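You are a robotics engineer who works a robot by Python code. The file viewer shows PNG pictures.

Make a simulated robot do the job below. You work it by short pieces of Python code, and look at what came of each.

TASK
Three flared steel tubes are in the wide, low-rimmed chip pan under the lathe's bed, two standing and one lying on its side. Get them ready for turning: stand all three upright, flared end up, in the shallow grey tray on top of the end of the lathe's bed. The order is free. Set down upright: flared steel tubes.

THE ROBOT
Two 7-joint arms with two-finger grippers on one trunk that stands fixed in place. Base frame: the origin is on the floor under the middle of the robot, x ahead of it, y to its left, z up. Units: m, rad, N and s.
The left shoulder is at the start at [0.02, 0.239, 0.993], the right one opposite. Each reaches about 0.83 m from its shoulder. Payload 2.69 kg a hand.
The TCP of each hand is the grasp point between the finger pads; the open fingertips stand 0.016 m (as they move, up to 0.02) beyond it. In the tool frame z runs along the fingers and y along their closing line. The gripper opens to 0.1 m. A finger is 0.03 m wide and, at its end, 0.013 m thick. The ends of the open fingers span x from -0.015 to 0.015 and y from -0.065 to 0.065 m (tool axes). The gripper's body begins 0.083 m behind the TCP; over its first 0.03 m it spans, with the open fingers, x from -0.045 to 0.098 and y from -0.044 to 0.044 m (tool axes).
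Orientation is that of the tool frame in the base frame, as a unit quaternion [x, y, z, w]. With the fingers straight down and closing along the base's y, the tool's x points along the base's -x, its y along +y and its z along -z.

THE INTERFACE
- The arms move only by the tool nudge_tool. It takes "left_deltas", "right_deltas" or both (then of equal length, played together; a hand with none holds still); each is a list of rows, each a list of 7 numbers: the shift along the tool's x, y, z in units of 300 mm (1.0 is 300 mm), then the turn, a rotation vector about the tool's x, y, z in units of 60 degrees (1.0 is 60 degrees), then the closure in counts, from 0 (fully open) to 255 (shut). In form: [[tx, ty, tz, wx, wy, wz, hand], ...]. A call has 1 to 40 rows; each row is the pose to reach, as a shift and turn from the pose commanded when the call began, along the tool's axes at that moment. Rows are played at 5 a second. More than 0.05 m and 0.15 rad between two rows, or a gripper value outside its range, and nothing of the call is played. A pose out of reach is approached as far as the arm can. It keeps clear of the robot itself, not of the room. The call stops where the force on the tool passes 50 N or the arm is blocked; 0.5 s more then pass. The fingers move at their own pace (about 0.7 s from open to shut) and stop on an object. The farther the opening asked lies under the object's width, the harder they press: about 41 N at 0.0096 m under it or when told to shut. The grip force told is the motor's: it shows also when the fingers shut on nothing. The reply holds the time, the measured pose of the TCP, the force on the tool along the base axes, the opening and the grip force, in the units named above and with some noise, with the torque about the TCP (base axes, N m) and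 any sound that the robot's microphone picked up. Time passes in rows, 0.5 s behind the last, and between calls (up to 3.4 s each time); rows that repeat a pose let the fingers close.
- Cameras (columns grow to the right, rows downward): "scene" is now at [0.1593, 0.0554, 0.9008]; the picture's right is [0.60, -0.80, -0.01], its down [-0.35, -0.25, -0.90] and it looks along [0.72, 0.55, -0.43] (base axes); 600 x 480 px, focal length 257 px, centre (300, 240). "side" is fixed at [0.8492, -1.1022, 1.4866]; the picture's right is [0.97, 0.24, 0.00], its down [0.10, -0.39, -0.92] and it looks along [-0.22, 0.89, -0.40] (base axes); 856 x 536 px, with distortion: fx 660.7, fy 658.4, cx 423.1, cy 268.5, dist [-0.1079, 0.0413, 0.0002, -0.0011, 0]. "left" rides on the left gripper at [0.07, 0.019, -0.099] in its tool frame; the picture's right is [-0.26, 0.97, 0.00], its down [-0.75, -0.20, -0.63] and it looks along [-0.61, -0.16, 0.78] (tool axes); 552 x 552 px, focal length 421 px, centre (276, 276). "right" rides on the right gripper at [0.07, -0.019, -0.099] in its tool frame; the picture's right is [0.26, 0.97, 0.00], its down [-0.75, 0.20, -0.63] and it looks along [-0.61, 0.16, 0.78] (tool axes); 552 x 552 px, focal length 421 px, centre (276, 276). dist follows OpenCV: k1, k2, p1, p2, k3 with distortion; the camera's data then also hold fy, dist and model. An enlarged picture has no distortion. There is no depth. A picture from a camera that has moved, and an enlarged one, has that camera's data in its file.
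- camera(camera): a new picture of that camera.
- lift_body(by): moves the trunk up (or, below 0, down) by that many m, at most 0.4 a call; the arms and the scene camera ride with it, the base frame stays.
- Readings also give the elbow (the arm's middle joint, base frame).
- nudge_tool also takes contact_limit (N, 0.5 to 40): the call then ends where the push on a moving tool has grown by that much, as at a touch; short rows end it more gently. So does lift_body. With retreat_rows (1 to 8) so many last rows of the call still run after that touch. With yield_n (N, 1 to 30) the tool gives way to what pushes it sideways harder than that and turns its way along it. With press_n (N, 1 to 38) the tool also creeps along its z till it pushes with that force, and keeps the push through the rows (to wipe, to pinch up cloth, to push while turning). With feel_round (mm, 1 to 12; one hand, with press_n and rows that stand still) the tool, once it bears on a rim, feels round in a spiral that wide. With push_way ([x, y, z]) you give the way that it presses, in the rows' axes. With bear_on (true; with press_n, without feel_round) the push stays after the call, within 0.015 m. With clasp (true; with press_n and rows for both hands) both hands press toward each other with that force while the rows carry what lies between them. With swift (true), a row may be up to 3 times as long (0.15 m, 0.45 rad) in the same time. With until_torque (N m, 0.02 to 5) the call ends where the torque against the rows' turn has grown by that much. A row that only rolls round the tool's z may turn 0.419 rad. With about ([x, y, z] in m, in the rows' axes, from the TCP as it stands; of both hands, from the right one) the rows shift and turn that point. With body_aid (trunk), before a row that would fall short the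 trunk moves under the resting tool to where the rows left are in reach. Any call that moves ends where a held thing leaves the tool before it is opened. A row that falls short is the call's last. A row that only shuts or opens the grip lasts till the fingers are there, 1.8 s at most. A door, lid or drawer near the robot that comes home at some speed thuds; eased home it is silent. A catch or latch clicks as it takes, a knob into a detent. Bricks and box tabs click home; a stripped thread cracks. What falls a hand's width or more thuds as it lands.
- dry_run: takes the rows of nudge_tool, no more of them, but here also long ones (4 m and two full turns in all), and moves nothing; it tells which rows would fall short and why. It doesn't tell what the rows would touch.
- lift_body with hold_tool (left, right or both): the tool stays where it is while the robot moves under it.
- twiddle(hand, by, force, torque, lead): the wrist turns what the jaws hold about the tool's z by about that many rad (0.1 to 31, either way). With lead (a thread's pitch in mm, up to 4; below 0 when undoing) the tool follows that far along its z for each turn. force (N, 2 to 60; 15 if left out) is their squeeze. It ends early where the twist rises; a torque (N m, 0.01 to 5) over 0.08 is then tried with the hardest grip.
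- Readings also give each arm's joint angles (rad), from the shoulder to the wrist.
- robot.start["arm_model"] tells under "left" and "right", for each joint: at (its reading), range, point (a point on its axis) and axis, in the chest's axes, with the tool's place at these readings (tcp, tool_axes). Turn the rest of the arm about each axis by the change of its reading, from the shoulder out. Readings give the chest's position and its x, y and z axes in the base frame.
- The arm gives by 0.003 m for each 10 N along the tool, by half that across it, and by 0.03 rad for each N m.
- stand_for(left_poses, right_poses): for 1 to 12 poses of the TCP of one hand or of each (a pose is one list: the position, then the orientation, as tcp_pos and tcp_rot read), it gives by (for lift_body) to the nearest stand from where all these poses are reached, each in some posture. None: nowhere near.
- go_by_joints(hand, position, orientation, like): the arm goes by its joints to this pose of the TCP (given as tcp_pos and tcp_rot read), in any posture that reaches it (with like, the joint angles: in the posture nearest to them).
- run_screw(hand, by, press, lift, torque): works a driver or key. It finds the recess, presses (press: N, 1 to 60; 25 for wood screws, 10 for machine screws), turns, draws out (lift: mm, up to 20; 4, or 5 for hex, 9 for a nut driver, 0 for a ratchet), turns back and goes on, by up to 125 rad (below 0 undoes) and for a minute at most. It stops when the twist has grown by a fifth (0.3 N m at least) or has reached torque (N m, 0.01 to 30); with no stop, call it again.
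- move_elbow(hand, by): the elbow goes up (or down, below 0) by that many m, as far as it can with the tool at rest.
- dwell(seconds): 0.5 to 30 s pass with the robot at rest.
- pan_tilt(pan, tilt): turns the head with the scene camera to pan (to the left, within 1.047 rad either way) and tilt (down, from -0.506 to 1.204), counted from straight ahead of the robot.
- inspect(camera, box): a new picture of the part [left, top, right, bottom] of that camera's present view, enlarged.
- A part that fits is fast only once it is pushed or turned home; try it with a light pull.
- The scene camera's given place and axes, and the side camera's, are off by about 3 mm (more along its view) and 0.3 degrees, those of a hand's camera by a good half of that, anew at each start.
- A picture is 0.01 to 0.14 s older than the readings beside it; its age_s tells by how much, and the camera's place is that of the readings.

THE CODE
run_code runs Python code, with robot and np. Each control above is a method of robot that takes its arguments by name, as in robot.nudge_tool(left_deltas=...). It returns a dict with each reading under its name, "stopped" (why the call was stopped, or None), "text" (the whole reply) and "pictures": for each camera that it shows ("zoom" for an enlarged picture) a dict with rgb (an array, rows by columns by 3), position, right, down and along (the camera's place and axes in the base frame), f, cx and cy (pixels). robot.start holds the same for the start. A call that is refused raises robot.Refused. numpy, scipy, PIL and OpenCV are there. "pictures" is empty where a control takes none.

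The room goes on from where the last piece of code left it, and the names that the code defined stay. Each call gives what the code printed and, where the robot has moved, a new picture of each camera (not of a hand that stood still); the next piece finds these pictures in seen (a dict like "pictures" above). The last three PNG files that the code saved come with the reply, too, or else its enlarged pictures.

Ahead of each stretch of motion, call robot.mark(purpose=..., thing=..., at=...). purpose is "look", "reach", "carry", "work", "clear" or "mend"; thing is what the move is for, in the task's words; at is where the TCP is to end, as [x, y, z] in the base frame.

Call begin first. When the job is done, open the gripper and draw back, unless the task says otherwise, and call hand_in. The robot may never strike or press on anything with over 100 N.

Request:
begin()

```text
The code runs in /workdir/runs/start0.
clock: 0.0
left_tcp_pos: [0.3535, 0.3671, 1.0962]
left_tcp_rot: [-0.001, 1.0, -0.001, -0.008]
left_force: [-0.1, 0.5, 0.7]
left_ft_torque: [-0.03, 0.04, 0.02]
left_gripper_width: 0.0998
left_finger_force: 0.1
left_joint angles: [3.0, -0.187, -0.621, 1.662, 0.237, -1.475, -0.63]
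left_elbow: [0.0895, 0.1977, 1.3039]
right_tcp_pos: [0.4295, 0.0551, 1.1343]
right_tcp_rot: [0.0, 1.0, -0.002, 0.0]
right_force: [0.2, 0.5, 1.2]
right_ft_torque: [-0.02, -0.02, 0.01]
right_gripper_width: 0.1
right_finger_force: 0.1
right_joint angles: [2.314, -0.157, 1.564, 0.738, 2.18, 1.995, -2.114]
right_elbow: [0.2524, -0.1614, 1.2057]
trunk travel left (down, up): [-0.22, 0.47]
chest position: [0.0172, 0.0003, 0.9928]
chest axes: [[0.9999, 0.0003, -0.0172], [-0.0003, 1.0, -0.0001], [0.0172, 0.0001, 0.9999]]
head pan, tilt: [0.644, 0.428]
at 0 s; pictures: scene, right, left, side
```

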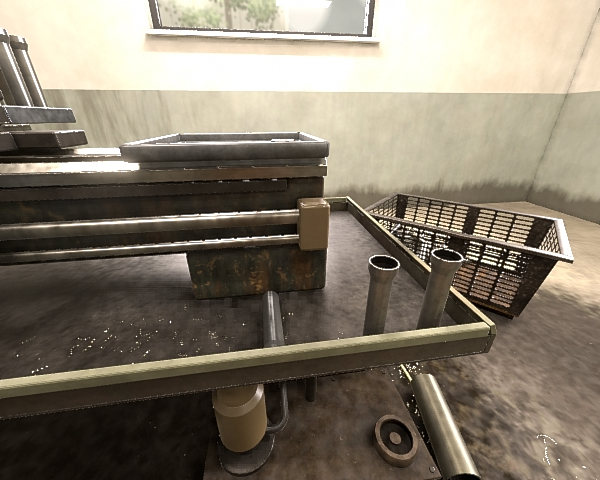

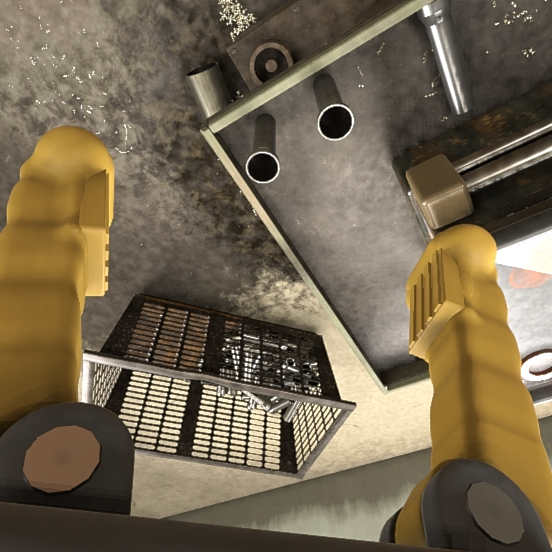

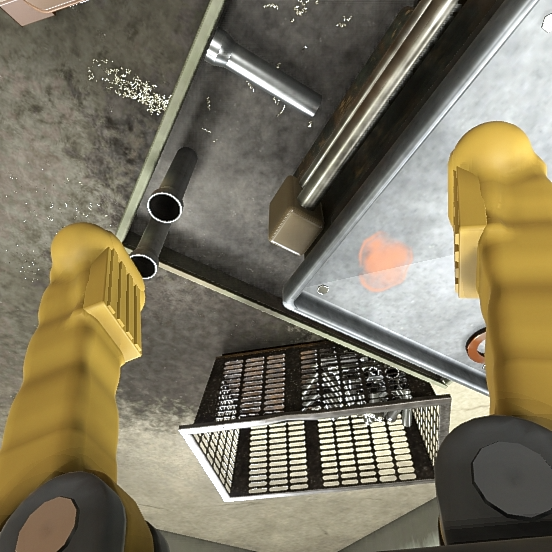

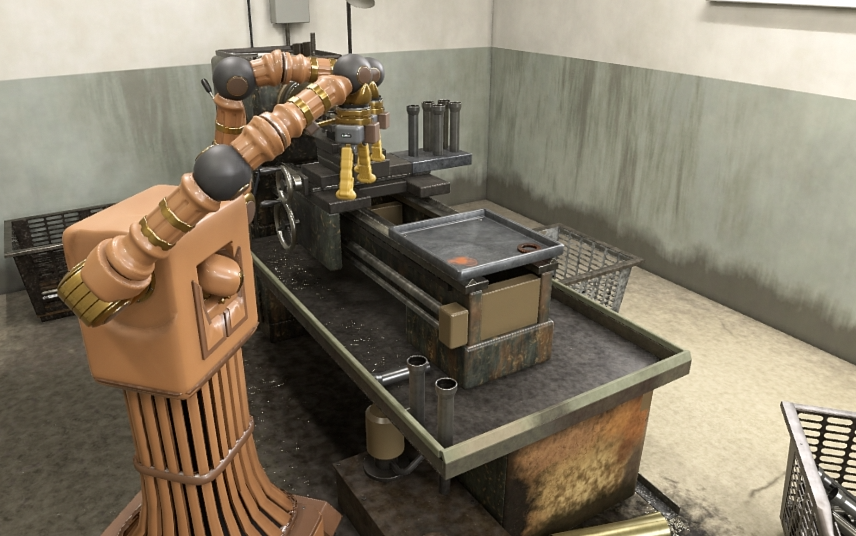

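```python
import numpy as np, cv2, json
from PIL import Image
S=robot.start
print(S.keys())
for k,v in S['pictures'].items():
    print(k,{a:(b if a!='rgb' else b.shape) for a,b in v.items()})
print(S['arm_model'])
z1=robot.inspect(camera='side',box=[340,320,500,480])
z2=robot.inspect(camera='side',box=[380,180,580,310])
z3=robot.inspect(camera='scene',box=[240,220,500,400])
for z in (z1,z2,z3):
    print({a:(b if a!='rgb' else b.shape) for a,b in z['pictures']['zoom'].items()})
```

```text
dict_keys(['stopped', 'text', 'clock', 'left_tcp_pos', 'left_tcp_rot', 'left_force', 'left_ft_torque', 'left_gripper_width', 'left_finger_force', 'left_joint angles', 'left_elbow', 'right_tcp_pos', 'right_tcp_rot', 'right_force', 'right_ft_torque', 'right_gripper_width', 'right_finger_force', 'right_joint angles', 'right_elbow', 'trunk travel left (down, up)', 'chest position', 'chest axes', 'head pan, tilt', 'pictures', 'arm_model'])
scene {'position': array([0.1593, 0.0554, 0.9008]), 'right': array([ 0.6005, -0.7995, -0.0103]), 'down': array([-0.3478, -0.2496, -0.9037]), 'along': array([ 0.72  ,  0.5463, -0.428 ]), 'f': 257.0, 'cx': 300.0, 'cy': 240.0, 'age_s': 0.027, 'rgb': (480, 600, 3)}
right {'position': array([0.3586, 0.0344, 1.2317]), 'right': array([-0.2586,  0.966 , -0.0025]), 'down': array([0.7494, 0.2023, 0.6304]), 'along': array([ 0.6095,  0.1611, -0.7762]), 'f': 421.2, 'cx': 276.0, 'cy': 276.0, 'age_s': 0.04, 'rgb': (552, 552, 3)}
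left {'position': array([0.2842, 0.3845, 1.1968]), 'right': array([ 0.2575,  0.9663, -0.0058]), 'down': array([ 0.7592, -0.1986,  0.6198]), 'along': array([ 0.5977, -0.164 , -0.7848]), 'f': 421.2, 'cx': 276.0, 'cy': 276.0, 'age_s': 0.024, 'rgb': (552, 552, 3)}
side {'position': array([ 0.8492, -1.1022,  1.4866]), 'right': array([0.9714, 0.2375, 0.    ]), 'down': array([ 0.0951, -0.3888, -0.9164]), 'along': array([-0.2177,  0.8902, -0.4003]), 'f': 660.7, 'cx': 423.1, 'cy': 268.5, 'fy': 658.4, 'dist': array([-0.1079,  0.0413,  0.0002, -0.0011,  0.    ]), 'model': 'radial', 'age_s': 0.101, 'rgb': (536, 856, 3)}
{'left': {'at': [3.00057, -0.18675, -0.62169, 1.66225, 0.23719, -1.47393, -0.63024], 'range': [[-1.15192, 2.96706], [-0.40143, 2.56563], [-2.56563, 2.56563], [0.03491, 2.51327], [-2.86234, 2.86234], [-2.00713, 2.00713], [-3.00197, 3.00197]], 'point': [[0.0029, 0.1697, 0.0005], [0.0029, 0.2388, 0.0005], [0.0146, 0.2208, 0.0948], [0.0663, 0.1958, 0.315], [0.1488, 0.2478, 0.336], [0.3118, 0.3665, 0.3193], [0.3128, 0.3664, 0.2643]], 'axis': [[0.0, -1.0, -0.0001], [-0.9923, 0.0, 0.1235], [-0.1214, 0.1857, -0.9751], [-0.5593, 0.7988, 0.2218], [-0.8055, -0.5868, 0.0822], [0.5896, -0.8076, 0.0127], [-0.0192, 0.0017, 0.9998]], 'slides': [False, False, False, False, False, False, False], 'tcp': [0.3157, 0.3662, 0.1144], 'tool_axes': [[-0.9998, -0.0006, -0.0192], [-0.0005, 1.0, -0.0017], [0.0192, -0.0017, -0.9998]]}, 'right': {'at': [2.31396, -0.15795, 1.56399, 0.73827, 2.17939, 1.99578, -2.11412], 'range': [[-1.15192, 2.96706], [-0.40143, 2.56563], [-2.56563, 2.56563], [0.03491, 2.51327], [-2.86234, 2.86234], [-2.00713, 2.00713], [-3.00197, 3.00197]], 'point': [[0.0029, -0.1698, 0.0004], [0.0029, -0.2389, 0.0004], [0.0721, -0.2237, 0.0663], [0.2303, -0.159, 0.2165], [0.2904, -0.1031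, 0.2733], [0.3826, 0.055, 0.3597], [0.3845, 0.0549, 0.3047]], 'axis': [[0.0, -1.0, -0.0001], [0.6892, 0.0, -0.7245], [0.7155, 0.1572, 0.6807], [-0.69, 0.0067, 0.7238], [0.4557, 0.7809, 0.4272], [-0.8559, 0.5163, -0.0308], [0.035, -0.0016, -0.9994]], 'slides': [False, False, False, False, False, False, False], 'tcp': [0.3898, 0.0546, 0.1548], 'tool_axes': [[-0.9994, -0.0008, -0.035], [-0.0007, 1.0, -0.0017], [0.035, -0.0016, -0.9994]]}}
{'position': array([ 0.8492, -1.1022,  1.4866]), 'right': array([0.9714, 0.2375, 0.    ]), 'down': array([ 0.0951, -0.3888, -0.9164]), 'along': array([-0.2177,  0.8902, -0.4003]), 'f': 2173.0, 'cx': 437.9, 'cy': -170.1, 'age_s': 0.101, 'rgb': (537, 856, 3)}
{'position': array([ 0.8492, -1.1022,  1.4866]), 'right': array([0.9714, 0.2375, 0.    ]), 'down': array([ 0.0951, -0.3888, -0.9164]), 'along': array([-0.2177,  0.8902, -0.4003]), 'f': 2696.9, 'cx': 193.0, 'cy': 365.4, 'age_s': 0.101, 'rgb': (537, 856, 3)}
{'position': array([0.1593, 0.0554, 0.9008]), 'right': array([ 0.6005, -0.7995, -0.0103]), 'down': array([-0.3478, -0.2496, -0.9037]), 'along': array([ 0.72  ,  0.5463, -0.428 ]), 'f': 593.1, 'cx': 138.5, 'cy': 78.5, 'age_s': 0.027, 'rgb': (480, 600, 3)}
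at 0 s; pictures: 002_zoom.png, 003_zoom.png, 004_zoom.png
```

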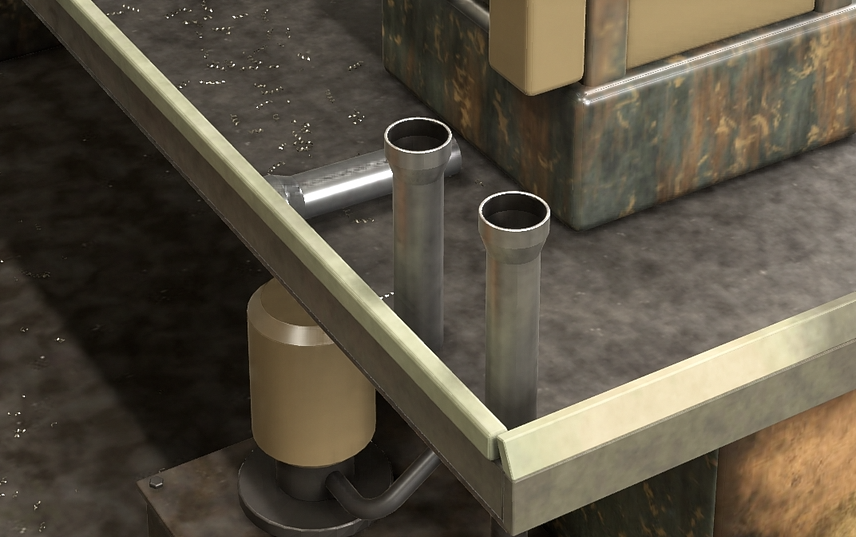

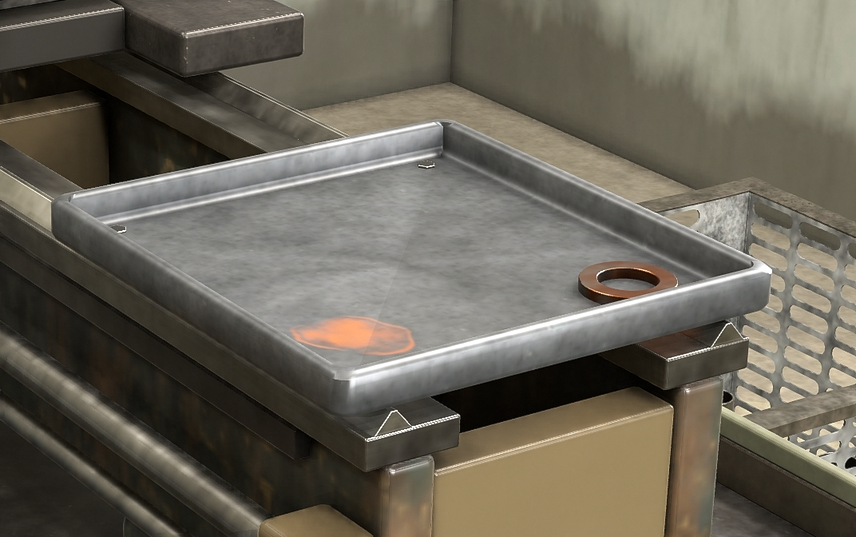

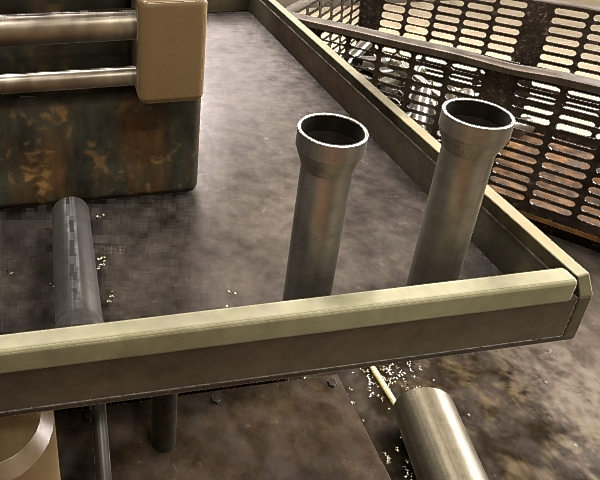

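```python
z4=robot.inspect(camera='right',box=[220,60,400,240])
z5=robot.inspect(camera='right',box=[370,0,520,150])
z6=robot.inspect(camera='left',box=[180,0,350,170])
Z={'side_t':z1['pictures']['zoom'],'side_tray':z2['pictures']['zoom'],'scene_t':z3['pictures']['zoom'],'r_t':z4['pictures']['zoom'],'r_l':z5['pictures']['zoom'],'l_l':z6['pictures']['zoom']}
for z in (z4,z5,z6):
    print({a:(b if a!='rgb' else b.shape) for a,b in z['pictures']['zoom'].items()})
```

```text
{'position': array([0.3586, 0.0344, 1.2317]), 'right': array([-0.2586,  0.966 , -0.0025]), 'down': array([0.7494, 0.2023, 0.6304]), 'along': array([ 0.6095,  0.1611, -0.7762]), 'f': 1291.6, 'cx': 171.7, 'cy': 662.4, 'age_s': 0.04, 'rgb': (552, 552, 3)}
{'position': array([0.3586, 0.0344, 1.2317]), 'right': array([-0.2586,  0.966 , -0.0025]), 'down': array([0.7494, 0.2023, 0.6304]), 'along': array([ 0.6095,  0.1611, -0.7762]), 'f': 1550.0, 'cx': -345.9, 'cy': 1015.7, 'age_s': 0.04, 'rgb': (552, 552, 3)}
{'position': array([0.2842, 0.3845, 1.1968]), 'right': array([ 0.2575,  0.9663, -0.0058]), 'down': array([ 0.7592, -0.1986,  0.6198]), 'along': array([ 0.5977, -0.164 , -0.7848]), 'f': 1367.6, 'cx': 311.7, 'cy': 896.2, 'age_s': 0.024, 'rgb': (552, 552, 3)}
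at 0 s; pictures: 005_zoom.png, 006_zoom.png, 007_zoom.png
```

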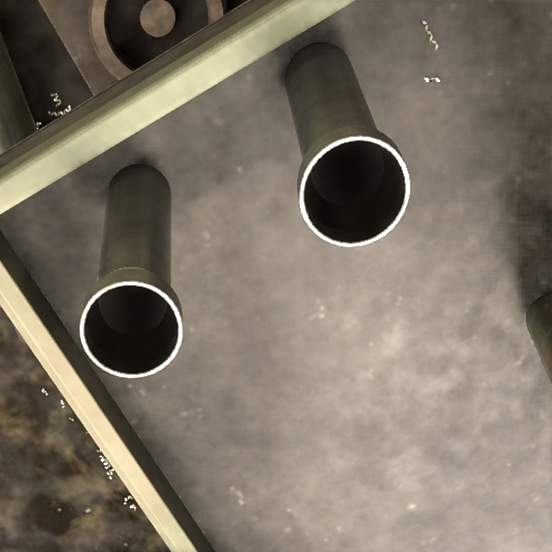

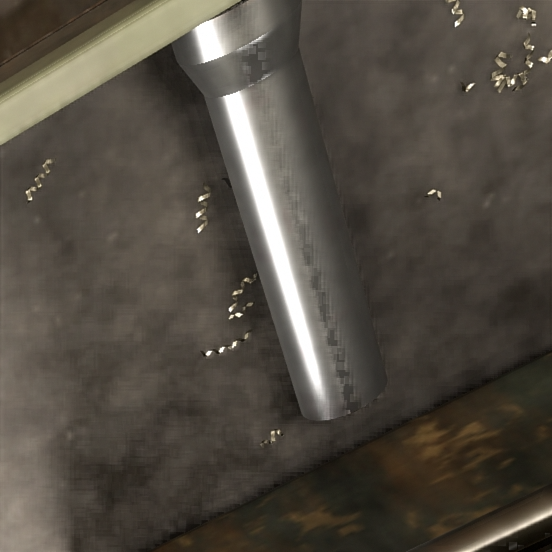

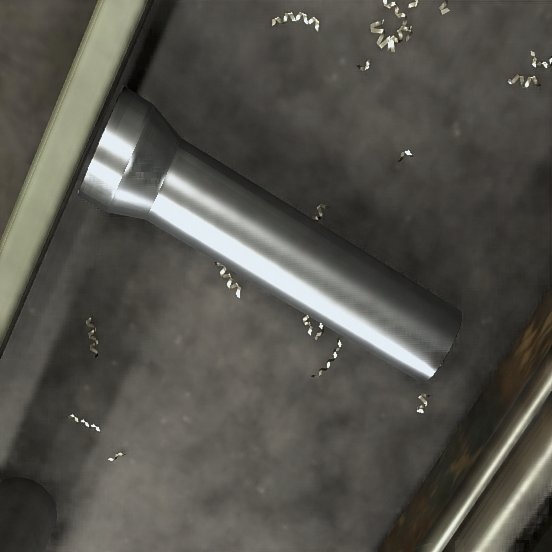

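```python
def ray(c,u,v):
    if 'dist' in c:
        K=np.array([[c['f'],0,c['cx']],[0,c['fy'],c['cy']],[0,0,1]])
        x,y=cv2.undistortPoints(np.array([[[u,v]]],float),K,np.array(c['dist']))[0,0]
    else:
        x=(u-c['cx'])/c['f'];y=(v-c['cy'])/c['f']
    d=c['along']+x*c['right']+y*c['down']
    return np.array(c['position']),d/np.linalg.norm(d)
def tri(obs):
    A=np.zeros((3,3));b=np.zeros(3);rs=[]
    for c,u,v in obs:
        p,d=ray(c,u,v);M=np.eye(3)-np.outer(d,d);A+=M;b+=M@p;rs.append((p,d))
    X=np.linalg.solve(A,b)
    return X.round(4),[round(float(np.linalg.norm(np.cross(X-p,d))),4) for p,d in rs]
def onz(c,u,v,z):
    p,d=ray(c,u,v);return (p+d*(z-p[2])/d[2]).round(4)
def proj(c,X):
    X=np.atleast_2d(X)-c['position']
    x=X@c['right']/(X@c['along']);y=X@c['down']/(X@c['along'])
    if 'dist' in c:
        k1,k2,p1,p2,k3=c['dist'];r2=x*x+y*y;g=1+k1*r2+k2*r2**2+k3*r2**3
        x,y=x*g+2*p1*x*y+p2*(r2+2*x*x),y*g+p1*(r2+2*y*y)+2*p2*x*y
        return np.c_[c['cx']+c['f']*x,c['cy']+c['fy']*y]
    return np.c_[c['cx']+c['f']*x,c['cy']+c['f']*y]
P=S['pictures']
print('A (near corner)',tri([(Z['side_t'],514.5,210.5),(Z['scene_t'],478,114),(Z['r_t'],131.5,329),(P['left'],144.5,266)]))
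print('B',tri([(Z['side_t'],418,135),(Z['scene_t'],333,130),(Z['r_t'],355,191.5),(P['left'],164.5,206.5)]))
print('pan corner',tri([(Z['side_t'],502,432),(Z['scene_t'],580,273),(P['right'],207,127)]))
print('tray near corner',tri([(Z['side_tray'],342,372),(P['scene'],328,142),(P['left'],287,303)]))
print('lying plain end',tri([(Z['r_l'],345,405),(Z['l_l'],446,346)]))
print('lying neck',tri([(Z['r_l'],260,75),(Z['l_l'],165,178)]))
z7=robot.inspect(camera='left',box=[100,130,250,290])
z8=robot.inspect(camera='left',box=[250,160,500,410])
z9=robot.inspect(camera='scene',box=[100,110,350,210])
Z['l_t']=z7['pictures']['zoom'];Z['l_tray']=z8['pictures']['zoom'];Z['scene_tray']=z9['pictures']['zoom']
```

```text
A (near corner) (array([0.6083, 0.0851, 0.6852]), [0.0025, 0.0054, 0.0053, 0.0042])
B (array([0.5224, 0.1601, 0.6865]), [0.004, 0.0058, 0.0042, 0.0048])
pan corner (array([ 0.6189, -0.0059,  0.5776]), [0.0043, 0.005, 0.0081])
tray near corner (array([0.5888, 0.3147, 0.8564]), [0.0037, 0.0049, 0.0047])
lying plain end (array([0.4959, 0.3921, 0.5137]), [0.002, 0.002])
lying neck (array([0.3893, 0.2864, 0.5278]), [0.0018, 0.0018])
at 0 s; pictures: 008_zoom.png, 009_zoom.png, 010_zoom.png
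```

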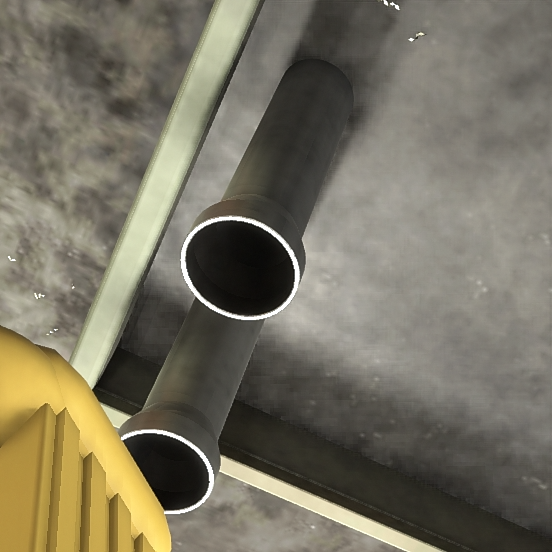

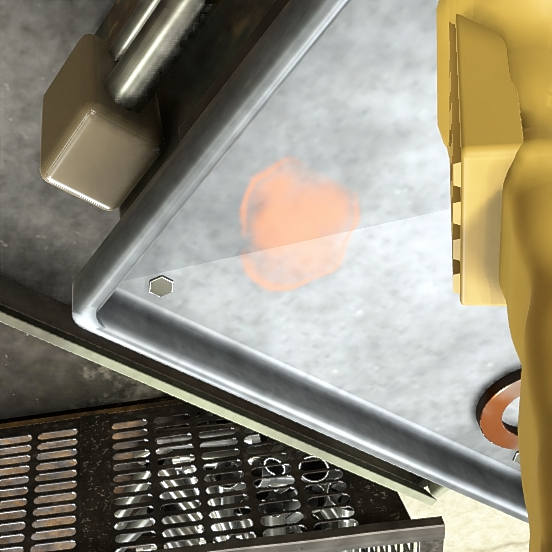

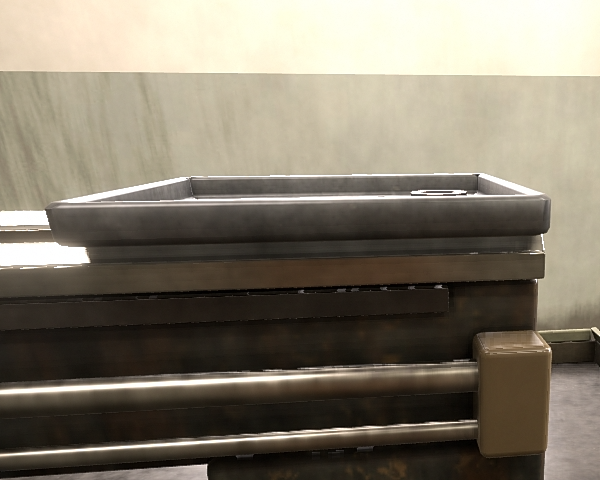

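```python
Z['side_bed']=robot.inspect(camera='side',box=[300,180,520,400])['pictures']['zoom']
Z['r_bed']=robot.inspect(camera='right',box=[372,120,552,400])['pictures']['zoom']
Z['side_hand']=robot.inspect(camera='side',box=[270,40,450,220])['pictures']['zoom']
```

```text
at 0 s; pictures: 011_zoom.png, 012_zoom.png, 013_zoom.png
```

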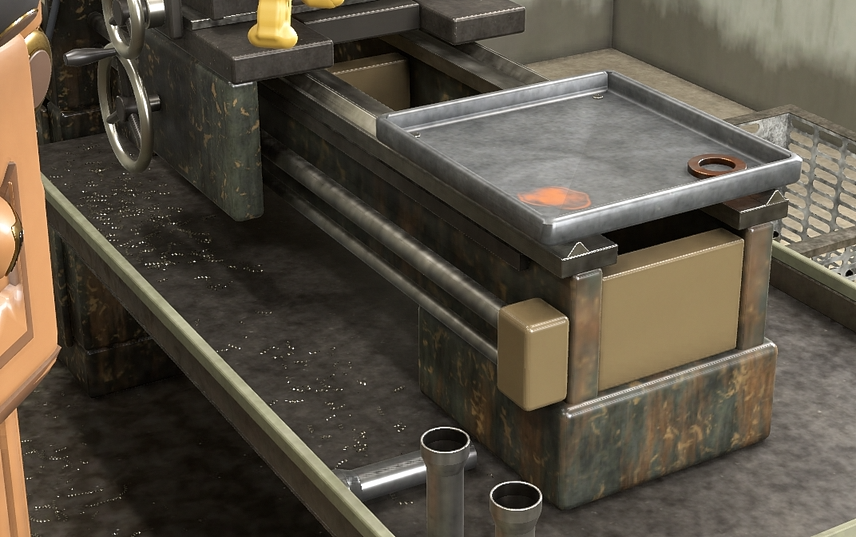

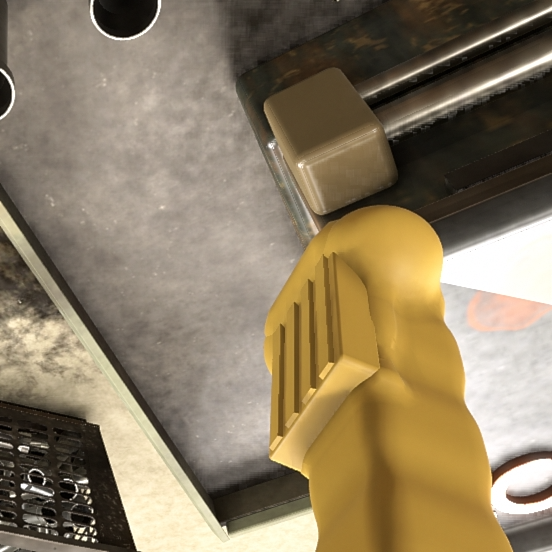

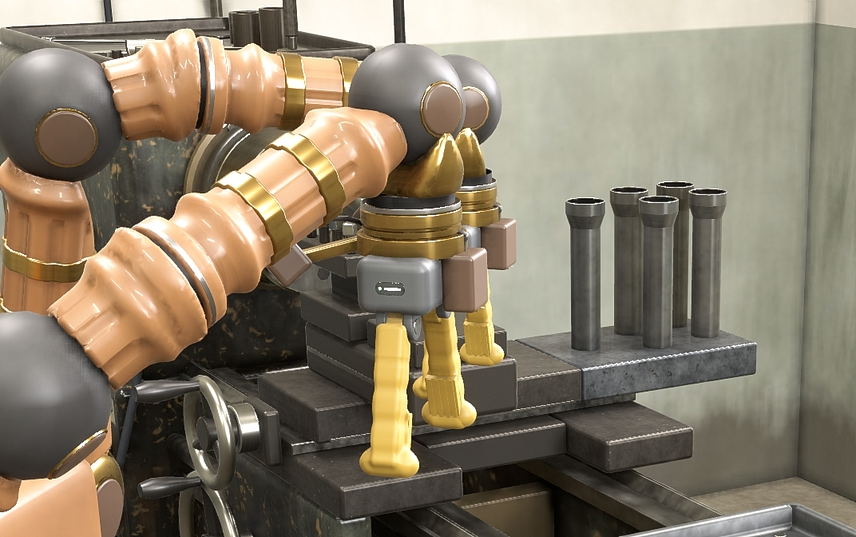

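```python
from scipy.optimize import least_squares
from scipy.spatial.transform import Rotation as Rot
def fit_rim(c,cen,rad,thr=200):
    g=c['rgb'].astype(float).mean(2)
    pts=[]
    for a in np.linspace(0,2*np.pi,90,endpoint=False):
        rr=np.linspace(0.7,1.2,80)
        xs=cen[0]+rr*rad[0]*np.cos(a);ys=cen[1]+rr*rad[1]*np.sin(a)
        v=cv2.remap(g.astype(np.float32),xs.astype(np.float32)[None],ys.astype(np.float32)[None],cv2.INTER_LINEAR)[0]
        if v.max()>thr:
            i=v.argmax();lo=i;hi=i
            while lo>0 and v[lo]>0.8*v[i]:lo-=1
            while hi<79 and v[hi]>0.8*v[i]:hi+=1
            m=(lo+hi)//2
            pts.append((xs[m],ys[m]))
    pts=np.array(pts,np.float32)
    for it in range(3):
        e=cv2.fitEllipse(pts)
        R=Rot.from_euler('z',e[2],degrees=True).as_matrix()[:2,:2]
        q=(pts-e[0])@R/(np.array(e[1])/2)
        r=np.abs(np.linalg.norm(q,axis=1)-1)
        pts=pts[r<max(2.5*np.median(r),0.02)]
    return e,pts
rim={}
for nm,ck,cen,rad in [('A','side_t',(514.5,210.5),(35,19)),('B','side_t',(418,135),(33,17)),('A','scene_t',(478,114),(37,16)),('B','scene_t',(333,130),(35,17)),('A','r_t',(131.5,329),(50,47)),('B','r_t',(355,191.5),(54,54)),('B','l_t',(241,267),(58,51)),('A','l_t',(162,471),(51,41))]:
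    e,pts=fit_rim(Z[ck],cen,rad,170);rim[nm,ck]=(e,pts);print(nm,ck,np.round(e[0],1),np.round(e[1],1),len(pts))
print(proj(Z['side_hand'],[[0.3586,0.0344,1.2317],[0.4295,0.0551,1.1343],[0.4295+0.045,0.055,1.1343+0.083],[0.4295-0.098,0.055,1.1343+0.083],[0.4295,0.055,1.1343+0.205],[0.4295,0.055-0.0565,1.1343-0.016]]))
```

```text
A side_t [514.1 210.9] [38.4 68.2] 90
B side_t [417.8 134.9] [34.  64.5] 90
A scene_t [478.2 113.4] [26.4 71. ] 71
B scene_t [332.7 129.7] [31.4 68.5] 89
A r_t [130.7 329.4] [92.8 98.9] 90
B r_t [354.3 191.4] [101.7 111.2] 90
B l_t [239.5 267.7] [ 95.2 118.3] 90
A l_t [162.2 471.9] [ 77.1 100.2] 65
[[289.45927975 277.07171703]
 [412.36926718 424.02760474]
 [473.96146444 302.19886565]
 [264.37372532 290.68797512]
 [398.28502194 101.13362308]
 [383.92391286 472.59293778]]
at 0 s; pictures: none, as the robot has not moved
```

```python
camof={'side_t':'side','side_tray':'side','side_bed':'side','side_hand':'side','scene_t':'scene','scene_tray':'scene','r_t':'right','r_l':'right','r_bed':'right','l_l':'left','l_t':'left','l_tray':'left','side':'side','scene':'scene','left':'left','right':'right'}
ALL={**Z,**P}
cams=['side','scene','left','right']
sig={'side':(0.003,0.0052),'scene':(0.003,0.0052),'left':(0.002,0.005),'right':(0.002,0.005)}
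def adj(c,x):
    R=Rot.from_rotvec(x[3:]).as_matrix();c=dict(c)
    c['position']=c['position']+x[:3]
    for k in('right','down','along'):c[k]=R@c[k]
    return c
pts_obs={
 'bolt1':[('side_tray',119,229),('left',551,22)],
 'traycorner':[('side_tray',343,374),('l_tray',88,322),('scene_tray',545,196)],
 'ring':[('side_tray',628,276),('scene_tray',439,191.5),('r_bed',537,482)],
 'blockcorner':[('side_bed',530,328),('l_tray',46,180),('r_bed',301,164),('scene_tray',486,348)],
}
pts_obs.pop('blockcorner')
names=list(pts_obs)
X0=[tri([(ALL[k],u,v) for k,u,v in pts_obs[n]])[0] for n in names]
def res(x):
    cx={c:x[6*i:6*i+6] for i,c in enumerate(cams)}
    r=[]
    for c in cams:r+=list(cx[c][:3]/sig[c][0])+list(cx[c][3:]/sig[c][1])
    Ax,Ay,Bx,By,zt,rr=x[24:30]
    for (nm,ck),(e,pts) in rim.items():
        c=adj(ALL[ck],cx[camof[ck]]);C=np.array([Ax,Ay,zt] if nm=='A' else [Bx,By,zt])
        a=np.linspace(0,2*np.pi,24,endpoint=False)
        uv=proj(c,C+rr*np.c_[np.cos(a),np.sin(a),0*a])
        R=Rot.from_euler('z',e[2],degrees=True).as_matrix()[:2,:2]
        q=(uv-e[0])@R/(np.array(e[1])/2);n=np.linalg.norm(q,axis=1)
        d=(n-1)/np.linalg.norm(q/n[:,None]/(np.array(e[1])/2),axis=1)
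        r+=list(d/2.0)
    for i,n in enumerate(names):
        X=x[30+3*i:33+3*i]
        for k,u,v in pts_obs[n]:
            r+=list((proj(adj(ALL[k],cx[camof[k]]),X)[0]-(u,v))/3)
    return np.array(r)
x0=np.r_[np.zeros(24),0.608,0.085,0.522,0.16,0.686,0.026,np.ravel(X0)]
sol=least_squares(res,x0,x_scale=0.003)
x=sol.x;print(sol.cost,len(sol.fun));print(x[:24].reshape(4,6).round(4));print(x[24:30].round(4));print(dict(zip(names,x[30:].reshape(-1,3).round(4))))
cov=np.linalg.inv(sol.jac.T@sol.jac);print(np.sqrt(np.diag(cov))[24:].round(4))
CX={c:x[6*i:6*i+6] for i,c in enumerate(cams)}
C={k:adj(v,CX[camof[k]]) for k,v in ALL.items()}
print(sol.fun[-16:].round(1))
```

```text
16.32166572528387 232
[[-0.0004  0.0011  0.0005 -0.0002  0.0015  0.0022]
 [-0.0011 -0.0027 -0.0035 -0.006   0.0031  0.0003]
 [ 0.0013  0.0001 -0.0003  0.0004 -0.0034 -0.0034]
 [-0.0007  0.0006  0.0016  0.0048 -0.0014  0.0022]]
[0.6067 0.0839 0.5218 0.1599 0.6866 0.0223]
{'bolt1': array([0.3837, 0.568 , 0.8331]), 'traycorner': array([0.5898, 0.3156, 0.8551]), 'ring': array([0.7313, 0.5441, 0.839 ])}
[0.0022 0.0019 0.002  0.0019 0.0025 0.0001 0.0026 0.0041 0.0043 0.0026
 0.0023 0.0026 0.0032 0.0046 0.0036]
[ 0.  -0.  -0.  -0.   0.9 -0.6 -0.6 -0.7 -0.1  0.  -0.5  0.6 -0.4  0.2
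 -0.1  1.1]
at 0 s; pictures: none, as the robot has not moved
```

```python
A=np.array([0.6067,0.0839]);B=np.array([0.5218,0.1599]);ZT=0.6866
def circ(Cn,ax,r,n=48):
    ax=np.array(ax,float);ax/=np.linalg.norm(ax)
    e1=np.cross(ax,[0.3,0.2,0.9]);e1/=np.linalg.norm(e1);e2=np.cross(ax,e1)
    a=np.linspace(0,2*np.pi,n)
    return np.array(Cn)+r*(np.outer(np.cos(a),e1)+np.outer(np.sin(a),e2))
def draw(c,curves,col=(255,0,0),img=None):
    im=(np.clip((c['rgb']/255.)**0.6*255,0,255).astype(np.uint8) if img is None else img).copy()
    for cu in curves:
        uv=proj(c,cu);cv2.polylines(im,[np.round(uv*16).astype(np.int32)],False,col,1,cv2.LINE_AA,4)
    return im
print('foot near corner bottom',tri([(C['side_bed'],562,511),(C['scene_t'],196,190),(C['r_bed'],236,82)]))
print('foot left bottom',tri([(C['side_bed'],420,398),(C['scene'],195,299)]))
print('lying plain end',tri([(C['r_l'],345,405),(C['l_l'],446,346)]))
print('lying neck',tri([(C['r_l'],260,75),(C['l_l'],165,178)]))
print('pan corner',tri([(C['side_t'],502,432),(C['scene_t'],580,273),(C['right'],207,127)]))
ims=[]
for k in('r_t','l_t'):
    cur=[circ([*T,z],[0,0,1],0.0175) for T in (A,B) for z in (0.50,0.52)]+[circ([*T,ZT],[0,0,1],0.0237) for T in (A,B)]
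    ims.append(draw(C[k],cur))
Image.fromarray(np.hstack(ims)).save('o1.png')
```

```text
foot near corner bottom (array([0.6106, 0.3197, 0.5148]), [0.0013, 0.0016, 0.0023])
foot left bottom (array([0.3943, 0.54  , 0.5069]), [0.0063, 0.0063])
lying plain end (array([0.4943, 0.3914, 0.5277]), [0.0011, 0.0011])
lying neck (array([0.3898, 0.2878, 0.5385]), [0.0008, 0.0008])
pan corner (array([ 0.6163, -0.0057,  0.577 ]), [0.0031, 0.0004, 0.003])
at 0 s; pictures: o1.png
```

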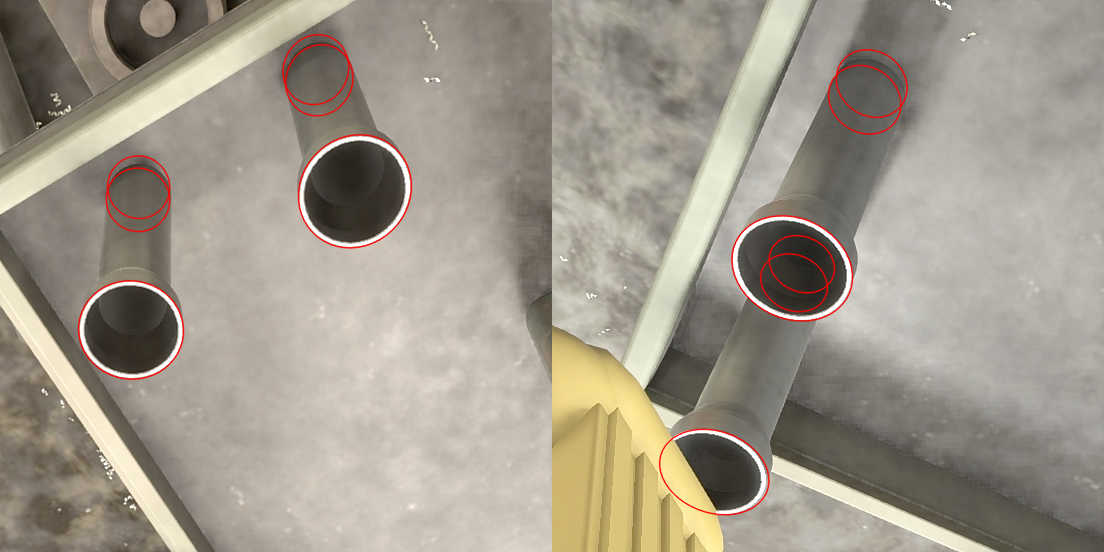

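```python
ZF=0.513
# pan rim line (top face, inner edge) from several views
for k,pp in [('l_l',[(150,0),(0,357)]),('l_t',[(263,0),(95,388)]),('r_t',[(355,0),(0,214)]),('r_l',[(243,0),(0,145)])]:
    print(k,[onz(C[k],u,v,0.577) for u,v in pp])
print('side',[onz(C['side_bed'],u,v,0.577) for u,v in [(45,178),(393,536)]])
print('scene',[onz(C['scene_t'],u,v,0.577) for u,v in [(0,336),(570,269)]])
print('tray corners',[onz(C['side_tray'],u,v,0.856) for u,v in [(343,376),(53,198),(445,120),(772,266)]])
print('tray left corner',tri([(C['side_tray'],54,199),(C['scene_tray'],47,205)]))
print('tray far corner',tri([(C['side_tray'],443,122),(C['scene_tray'],190,177)]))
print('tray right corner',tri([(C['side_tray'],760,260),(C['scene_tray'],480,174)]))
print('stain',tri([(C['side_tray'],353,335),(C['l_tray'],300,225)]))
print('lying ends',onz(C['l_l'],446,346,0.531),onz(C['l_l'],103,141,0.537),onz(C['l_l'],165,178,0.536),onz(C['r_l'],345,400,0.531),onz(C['r_l'],258,72,0.536))
print('block',tri([(C['side_bed'],530,328),(C['r_bed'],301,164),(C['scene_tray'],549,348)]))
print('block',tri([(C['side_bed'],498,304),(C['r_bed'],381,126),(C['scene_tray'],480,346)]))
print('block low',tri([(C['side_bed'],528,411),(C['r_bed'],265,103),(C['scene_tray'],545,454)]))
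print('way corner',tri([(C['side_tray'],365,441),(C['scene_tray'],545,253)]))
print('apron low corner',onz(C['side_bed'],243,222,0.62), 'saddle', onz(C['side_bed'],232,60,0.87))
```

```text
l_l [array([0.3236, 0.3076, 0.577 ]), array([0.4315, 0.1998, 0.577 ])]
l_t [array([0.4549, 0.1759, 0.577 ]), array([0.617 , 0.0106, 0.577 ])]
r_t [array([0.4712, 0.1545, 0.577 ]), array([0.6122, 0.0139, 0.577 ])]
r_l [array([0.3695, 0.2566, 0.577 ]), array([0.4345, 0.1911, 0.577 ])]
side [array([-0.2937,  0.9118,  0.577 ]), array([0.4721, 0.1476, 0.577 ])]
scene [array([0.3241, 0.2939, 0.577 ]), array([6.169e-01, 1.000e-04, 5.770e-01])]
tray corners [array([0.5896, 0.3077, 0.856 ]), array([0.3403, 0.5565, 0.856 ]), array([0.5738, 0.7857, 0.856 ]), array([0.8225, 0.5433, 0.856 ])]
tray left corner (array([0.3393, 0.5607, 0.8551]), [0.0014, 0.0014])
tray far corner (array([0.5725, 0.7833, 0.8558]), [0.0006, 0.0006])
tray right corner (array([0.815 , 0.5475, 0.8559]), [0.0018, 0.0018])
stain (array([0.5746, 0.426 , 0.8325]), [0.0013, 0.0013])
lying ends [0.4922 0.3911 0.531 ] [0.3688 0.2664 0.537 ] [0.3894 0.2873 0.536 ] [0.4928 0.3889 0.531 ] [0.3899 0.2876 0.536 ]
block (array([0.5748, 0.2977, 0.7417]), [0.0005, 0.0004, 0.0004])
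block (array([0.5337, 0.334 , 0.7463]), [0.0004, 0.0019, 0.0019])
block low (array([0.5752, 0.2972, 0.6456]), [0.0008, 0.0009, 0.0011])
way corner (array([0.6014, 0.3203, 0.8103]), [0.0003, 0.0003])
apron low corner [0.0933 0.7366 0.62  ] saddle [0.1177 0.6738 0.87  ]
at 0 s; pictures: none, as the robot has not moved
```

```python
from scipy.spatial.transform import Slerp
U=np.array([1,1,0])/2**.5;V=np.array([-1,1,0])/2**.5;UP=np.array([0,0,1.])
def L(u,v,z):return u*U+v*V+z*UP
def toL(p):p=np.asarray(p);return np.stack([p@U,p@V,p[...,2]],-1).round(4)
AM=S['arm_model']['left'];CHP=np.array(S['chest position']);CHR=np.array(S['chest axes']).T
QR=np.array(AM['range'])
def fk(q):
    R=np.eye(3);t=np.zeros(3);ps=[];ax=[]
    for i in range(7):
        p=np.array(AM['point'][i]);a=np.array(AM['axis'][i]);a=a/np.linalg.norm(a)
        ps.append(CHP+CHR@(R@p+t));ax.append(CHR@R@a)
        Ri=Rot.from_rotvec(a*(q[i]-AM['at'][i])).as_matrix()
        t=t+R@(p-Ri@p);R=R@Ri
    return CHP+CHR@(R@np.array(AM['tcp'])+t),CHR@R@np.array(AM['tool_axes']).T,np.array(ps),np.array(ax)
def ikstep(q,p,R,n=30):
    q=q.copy()
    for _ in range(n):
        t,Rt,ps,ax=fk(q)
        e=np.r_[p-t,0.3*Rot.from_matrix(R@Rt.T).as_rotvec()]
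        if np.linalg.norm(e)<1e-4:break
        J=np.vstack([np.cross(ax,t-ps).T,0.3*ax.T])
        w=np.ones(7)
        for _2 in range(3):
            Jw=J*w;dq=w*(Jw.T@np.linalg.solve(Jw@Jw.T+1e-4*np.eye(6),e))
            bad=((q+dq>QR[:,1])&(dq>0))|((q+dq<QR[:,0])&(dq<0))
            if not bad.any():break
            w[bad]=0
        q=np.clip(q+dq,QR[:,0],QR[:,1])
    return q,np.linalg.norm(e)
def ori(head,tilt,camup):
    # heading of the fingers (deg, base), tilt below horizontal (deg)
    h=np.array([np.cos(np.radians(head)),np.sin(np.radians(head)),0]);t=np.radians(tilt)
    z=np.cos(t)*h-np.sin(t)*UP;x=np.sin(t)*h+np.cos(t)*UP
    if not camup:x=-x
    return np.c_[x,np.cross(z,x),z]
def quat(R):return Rot.from_matrix(R).as_quat()
q0=np.array(S['left_joint angles']);print(fk(q0)[0],fk(q0)[1].round(3))
def sim(q,poses,every=4):
    out=[]
    for i,(p,R) in enumerate(poses):
        q,e=ikstep(q,p,R);out.append(q)
        if every and (i%every==0 or i==len(poses)-1):print(i,q.round(2),'err %.3f'%e,'elbowL',toL(fk(q)[2][3]).round(2))
    return q
def lin(p0,R0,p1,R1,n):
    s=Slerp([0,1],Rot.from_matrix([R0,R1]))
    return [(p0+(p1-p0)*k/n,s(k/n).as_matrix()) for k in range(1,n+1)]
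p0=np.array(S['left_tcp_pos']);R0=Rot.from_quat(S['left_tcp_rot']).as_matrix()
Rg=ori(45,80,False);pg=L(0.533,-0.072,0.54)
q1=sim(q0,lin(p0,R0,pg,Rg,16))
q2=sim(q1,lin(pg,Rg,L(0.48,-0.05,0.72),Rg,4))
for sgn in(1,-1):
    print('roll',sgn)
    poses=[]
    for k in range(1,25):
        s=k/24
        poses.append((L(0.48,-0.05,0.72)*(1-s)+s*L(0.58,0.05,1.0),ori(45,80-70*s,False)@Rot.from_euler('z',sgn*np.pi*s).as_matrix()))
    q3=sim(q2,poses)
    q4=sim(q3,lin(*poses[-1],L(0.76,0.07,0.925),poses[-1][1],4))
print(robot.stand_for(left_poses=[list(pg)+list(quat(Rg)),list(L(0.76,0.07,0.925))+list(quat(ori(40,10,True))),[*B,0.627]+list(quat(ori(-5,45,True))),[*A,0.627]+list(quat(ori(-10,45,True))),list(L(0.77,-0.115,0.946))+list(quat(ori(35,45,True)))])['text'])
```

```text
[0.33474274 0.36628359 1.10159417] [[-1.    -0.     0.001]
 [-0.     1.    -0.002]
 [-0.001 -0.002 -1.   ]]
0 [ 2.92 -0.19 -0.61  1.7   0.28 -1.37 -0.58] err 0.000 elbowL [0.22 0.06 1.3 ]
4 [ 2.74 -0.21 -0.54  1.98  0.47 -0.91 -0.49] err 0.000 elbowL [0.25 0.01 1.28]
8 [ 2.46 -0.12 -0.4   2.05  0.7  -0.48 -0.42] err 0.000 elbowL [ 0.32 -0.02  1.22]
12 [ 2.09  0.03 -0.22  1.91  0.9  -0.12 -0.37] err 0.000 elbowL [ 0.4  -0.04  1.13]
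15 [ 1.78  0.08 -0.11  1.66  0.99  0.02 -0.3 ] err 0.000 elbowL [ 0.43 -0.05  1.03]
0 [ 1.93  0.09 -0.1   1.82  0.98  0.05 -0.31] err 0.000 elbowL [ 0.42 -0.04  1.08]
3 [ 2.36 -0.11 -0.21  2.18  1.02 -0.12 -0.28] err 0.000 elbowL [ 0.34 -0.04  1.2 ]
roll 1
0 [ 2.4  -0.09 -0.19  2.22  0.96 -0.06 -0.36] err 0.000 elbowL [ 0.33 -0.03  1.21]
4 [ 2.55 -0.11 -0.19  2.34  0.69  0.13 -0.63] err 0.000 elbowL [ 0.31 -0.01  1.24]
8 [ 2.65 -0.22 -0.24  2.44  0.43  0.25 -0.88] err 0.000 elbowL [ 0.26 -0.02  1.26]
12 [ 2.69 -0.38 -0.34  2.51  0.2   0.37 -1.13] err 0.000 elbowL [ 0.21 -0.03  1.25]
16 [ 2.74 -0.4  -0.39  2.51  0.34  0.47 -1.82] err 0.013 elbowL [ 0.2  -0.03  1.26]
20 [ 2.76 -0.4  -0.45  2.51  0.39  0.63 -2.42] err 0.021 elbowL [ 0.2  -0.02  1.26]
23 [ 2.75 -0.4  -0.52  2.51  0.37  0.76 -2.8 ] err 0.023 elbowL [ 0.2  -0.02  1.26]
0 [ 2.64 -0.25 -0.58  2.47  0.28  0.92 -2.78] err 0.000 elbowL [ 0.26 -0.01  1.26]
3 [ 2.32  0.06 -0.66  2.    0.21  0.89 -2.8 ] err 0.000 elbowL [0.39 0.   1.2 ]
roll -1
0 [ 2.4  -0.1  -0.2   2.22  1.08 -0.07 -0.22] err 0.000 elbowL [ 0.33 -0.03  1.21]
4 [ 2.57  0.11 -0.08  2.34  1.2   0.33  0.07] err 0.000 elbowL [0.35 0.04 1.25]
8 [ 2.71  0.28 -0.    2.44  1.11  0.67  0.58] err 0.000 elbowL [0.36 0.11 1.26]
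12 [2.82 0.41 0.03 2.51 1.01 0.94 1.09] err 0.000 elbowL [0.36 0.16 1.26]
16 [ 2.9   0.33 -0.04  2.51  0.92  0.99  1.66] err 0.013 elbowL [0.33 0.16 1.28]
20 [ 2.89 -0.06 -0.26  2.51  0.68  0.83  2.58] err 0.021 elbowL [0.25 0.07 1.3 ]
23 [ 2.92 -0.01 -0.3   2.51  0.6   0.98  2.96] err 0.023 elbowL [0.26 0.09 1.3 ]
0 [ 2.85  0.17 -0.35  2.47  0.45  1.11  2.95] err 0.000 elbowL [0.31 0.12 1.29]
3 [ 2.54  0.41 -0.41  2.    0.27  0.99  2.96] err 0.000 elbowL [0.41 0.12 1.22]
by: 0.0
at 0 s; pictures: scene, side
```

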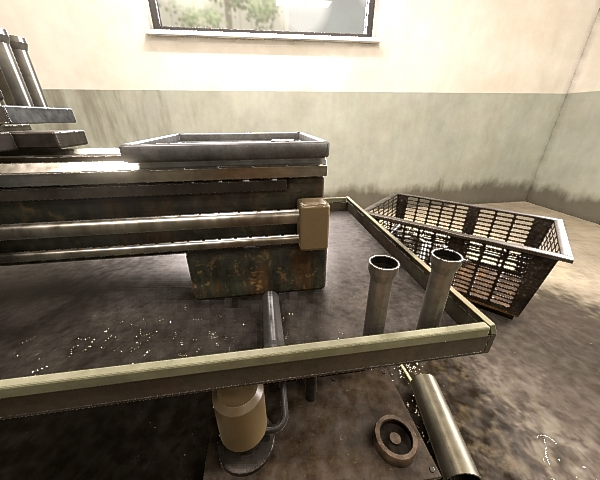

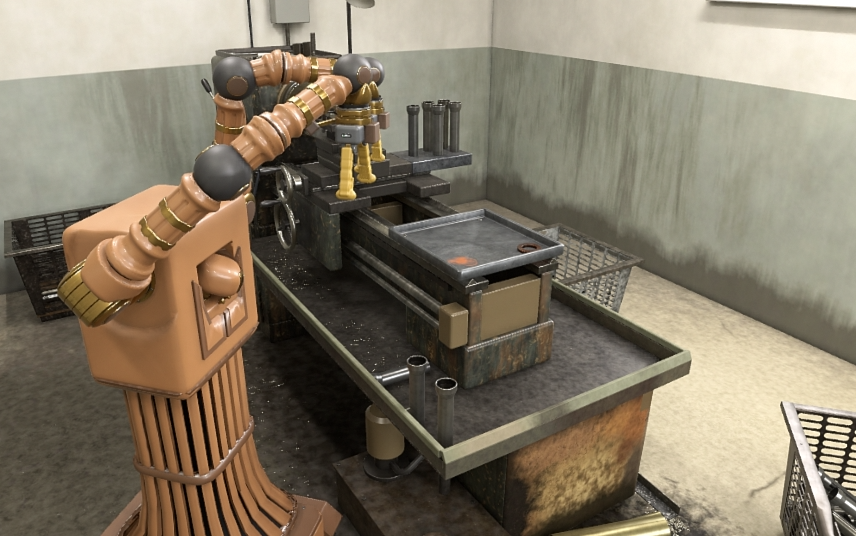

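```python
from scipy.interpolate import CubicSpline, PchipInterpolator
def pose(w):  # w = x,y,z,heading,tilt,roll(deg)
    return np.array(w[:3],float),ori(w[3],w[4],False)@Rot.from_euler('z',w[5],degrees=True).as_matrix()
def W(p,h,t,r=0):return np.r_[p,h,t,r]
def bez(ctrl,n=400):
    from scipy.interpolate import BSpline
    ctrl=np.array(ctrl,float);k=min(3,len(ctrl)-1);m=len(ctrl)
    t=np.r_[[0]*k,np.linspace(0,1,m-k+1),[1]*k]
    return BSpline(t,ctrl,k)(np.linspace(0,1,n))
def timed(ws,vmax=0.042,wmax=0.125,acc=4,dec=4):
    ps=[pose(w) for w in ws]
    d=np.array([max(np.linalg.norm(b[0]-a[0])/vmax,Rot.from_matrix(a[1].T@b[1]).magnitude()/wmax) for a,b in zip(ps,ps[1:])])
    s=np.r_[0,np.cumsum(d)];T=s[-1]
    for n in range(2,80):
        k=np.arange(n)+0.5
        v=np.minimum(1,np.minimum((k+0.3)/acc,(n-k+0.1)/dec))
        if v.sum()>=T:break
    ss=np.cumsum(v)*T/v.sum()
    return [np.array([np.interp(x,s,ws[:,j]) for j in range(6)]) for x in ss]
def mkrows(cmd,poses,grip):
    p0,R0=cmd;g=np.broadcast_to(grip,(len(poses),))
    return [list(map(float,np.r_[R0.T@(p-p0)/0.3,Rot.from_matrix(R0.T@R).as_rotvec()/(np.pi/3),gi])) for (p,R),gi in zip(poses,g)]
# obstacles in the lathe frame (u0,u1,v0,v1,z0,z1)
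BOX={'rim':(0.428,0.446,-0.45,1.5,0.50,0.578),'rim_end':(0.428,1.15,-0.445,-0.425,0.5,0.578),'foot':(0.657,0.95,-0.207,0.11,0.5,0.63),'block':(0.613,0.67,-0.198,-0.139,0.644,0.747),
'rods':(0.620,0.66,-0.15,1.0,0.65,0.735),'bed':(0.648,0.95,-0.2,1.2,0.62,0.825),'tray_front':(0.633,0.648,-0.2,0.157,0.82,0.857),'tray_right':(0.633,0.965,-0.2,-0.186,0.82,0.857),'tray_left':(0.633,0.965,0.143,0.157,0.82,0.857),'carriage':(0.45,1.1,0.36,0.8,0.6,1.1)}
def boxd(Pl,b):
    lo=np.array(b[0::2]);hi=np.array(b[1::2]);return np.linalg.norm(np.maximum(0,np.maximum(lo-Pl,Pl-hi)),axis=-1)
def grid(xs,ys,zs):return np.array(np.meshgrid(xs,ys,zs)).reshape(3,-1).T
def handpts(width):
    h=width/2
    f=np.vstack([grid([-.015,0,.015],[s*h,s*(h+.016)],np.linspace(-.083,.02,8)) for s in(1,-1)])
    b=grid(np.linspace(-.045,.098,10),np.linspace(-.044,.05,6),[-.083,-.113])
    w=grid([-.045,0,.045],[-.045,0,.045],[-.14,-.17,-.2,-.24])
    return np.vstack([f,b,w])
def segd(Pn,a,b):
    a=np.array(a);b=np.array(b);t=np.clip((Pn-a)@(b-a)/((b-a)@(b-a)),0,1);return np.linalg.norm(Pn-a-t[:,None]*(b-a),axis=1)
RT=np.array(S['right_tcp_pos'])
RCAP=[(RT+[0,.057,-.005],RT+[0,.04,.09],.018),(RT+[0,0,.12],RT+[0,0,.205],.055),(RT+[0,0,.205],np.array(S['right_elbow']),.045),(RT+[-.07,-.019,.099],RT+[-.07,-.019,.1],.03)]
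def check(ws,q,width,tube=None,stand=(),verbose=True):
    best={}
    def upd(k,d,i):
        if k not in best or d<best[k][0]:best[k]=(round(float(d),3),i)
    qs=[]
    for i,w in enumerate(ws):
        p,R=pose(w);H=p+handpts(width)@R.T
        q,e=ikstep(q,p-np.array([0.012,0,-0.004]),R);qs.append(q);upd('-ikerr',-e,i)
        ps=fk(q)[2]+[0.008,0,0];arm=np.vstack([np.linspace(ps[1],ps[3],8),np.linspace(ps[3],p-0.205*R[:,2],8)])
        sets=[('hand',H,0),('arm',arm,0.05)]
        if tube is not None:sets.append(('tube',p+np.linspace(tube[0],tube[1],10)@R.T,0.02))
        for nm,X,r in sets:
            for k,b in BOX.items():upd(nm+'/'+k,boxd(toL(X),b).min()-r,i)
            for a,b,rr in RCAP:upd(nm+'/rightarm',segd(X,a,b).min()-r-rr,i)
            for j,s in enumerate(stand):upd(nm+'/stand%d'%j,segd(X,s,np.array(s)+[0,0,.16]).min()-r-0.024,i)
    qs=np.array(qs)
    if verbose:print(len(ws),'rows',{k:v for k,v in best.items() if v[0]<0.075},'\n  q end',q.round(2),'elbow',fk(q)[2][3].round(2),'qmin',qs.min(0).round(1),'qmax',qs.max(0).round(1))
    return q
HG=0.114;ZTRAY=0.831
A3=np.r_[A,ZF];B3=np.r_[B,ZF]
gB=W(B3+[0,0,HG],0,45);zB=pose(gB)[1][:,2]
preB=gB.copy();preB[:3]-=0.085*zB
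wstart=W(p0,0,90.9)
print(Rot.from_matrix(pose(wstart)[1].T@R0).as_rotvec())
path1=timed(bez([wstart,W(p0+[0.03,-0.05,-0.12],0,78),W(preB[:3]-0.08*zB+[0,0,0.04],0,48),preB]))
q=check(path1,q0,0.1,stand=[A3,B3])
q=check(timed(bez([preB,gB])),q,0.1,stand=[A3])
CMD=(p0,R0)
print(robot.dry_run(left_deltas=mkrows(CMD,[pose(w) for w in path1+timed(bez([preB,gB]))],0))['text'])
print('stain',toL(np.array([onz(C['l_tray'],u,v,0.831) for u,v in [(240,215),(290,157),(360,222),(277,292),(161,286)]])))
```

```text
[ 0.00201558  0.0002917  -0.00198417]
15 rows {'-ikerr': (-0.0, 14), 'hand/stand1': (0.038, 14)} 
  q end [ 1.97  0.29  0.48  2.2   0.39  1.06 -0.65] elbow [0.32 0.32 1.09] qmin [ 2.  -0.4 -0.6  1.7  0.3 -1.5 -1.2] qmax [ 3.   0.4  0.5  2.4  1.3  1.1 -0.6]
6 rows {'-ikerr': (-0.0, 5), 'hand/rim': (0.024, 5), 'hand/stand0': (0.037, 5)} 
  q end [ 1.79  0.24  0.47  1.87  0.35  0.9  -0.68] elbow [0.33 0.3  1.04] qmin [ 1.8  0.2  0.5  1.9  0.3  0.9 -0.7] qmax [ 2.   0.3  0.5  2.2  0.4  1.  -0.7]
every row is in reach
stain [[ 0.6811 -0.1162  0.831 ]
 [ 0.681  -0.078   0.831 ]
 [ 0.7341 -0.0904  0.831 ]
 [ 0.7273 -0.1463  0.831 ]
 [ 0.6732 -0.173   0.831 ]]
at 0 s; pictures: scene, side
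```

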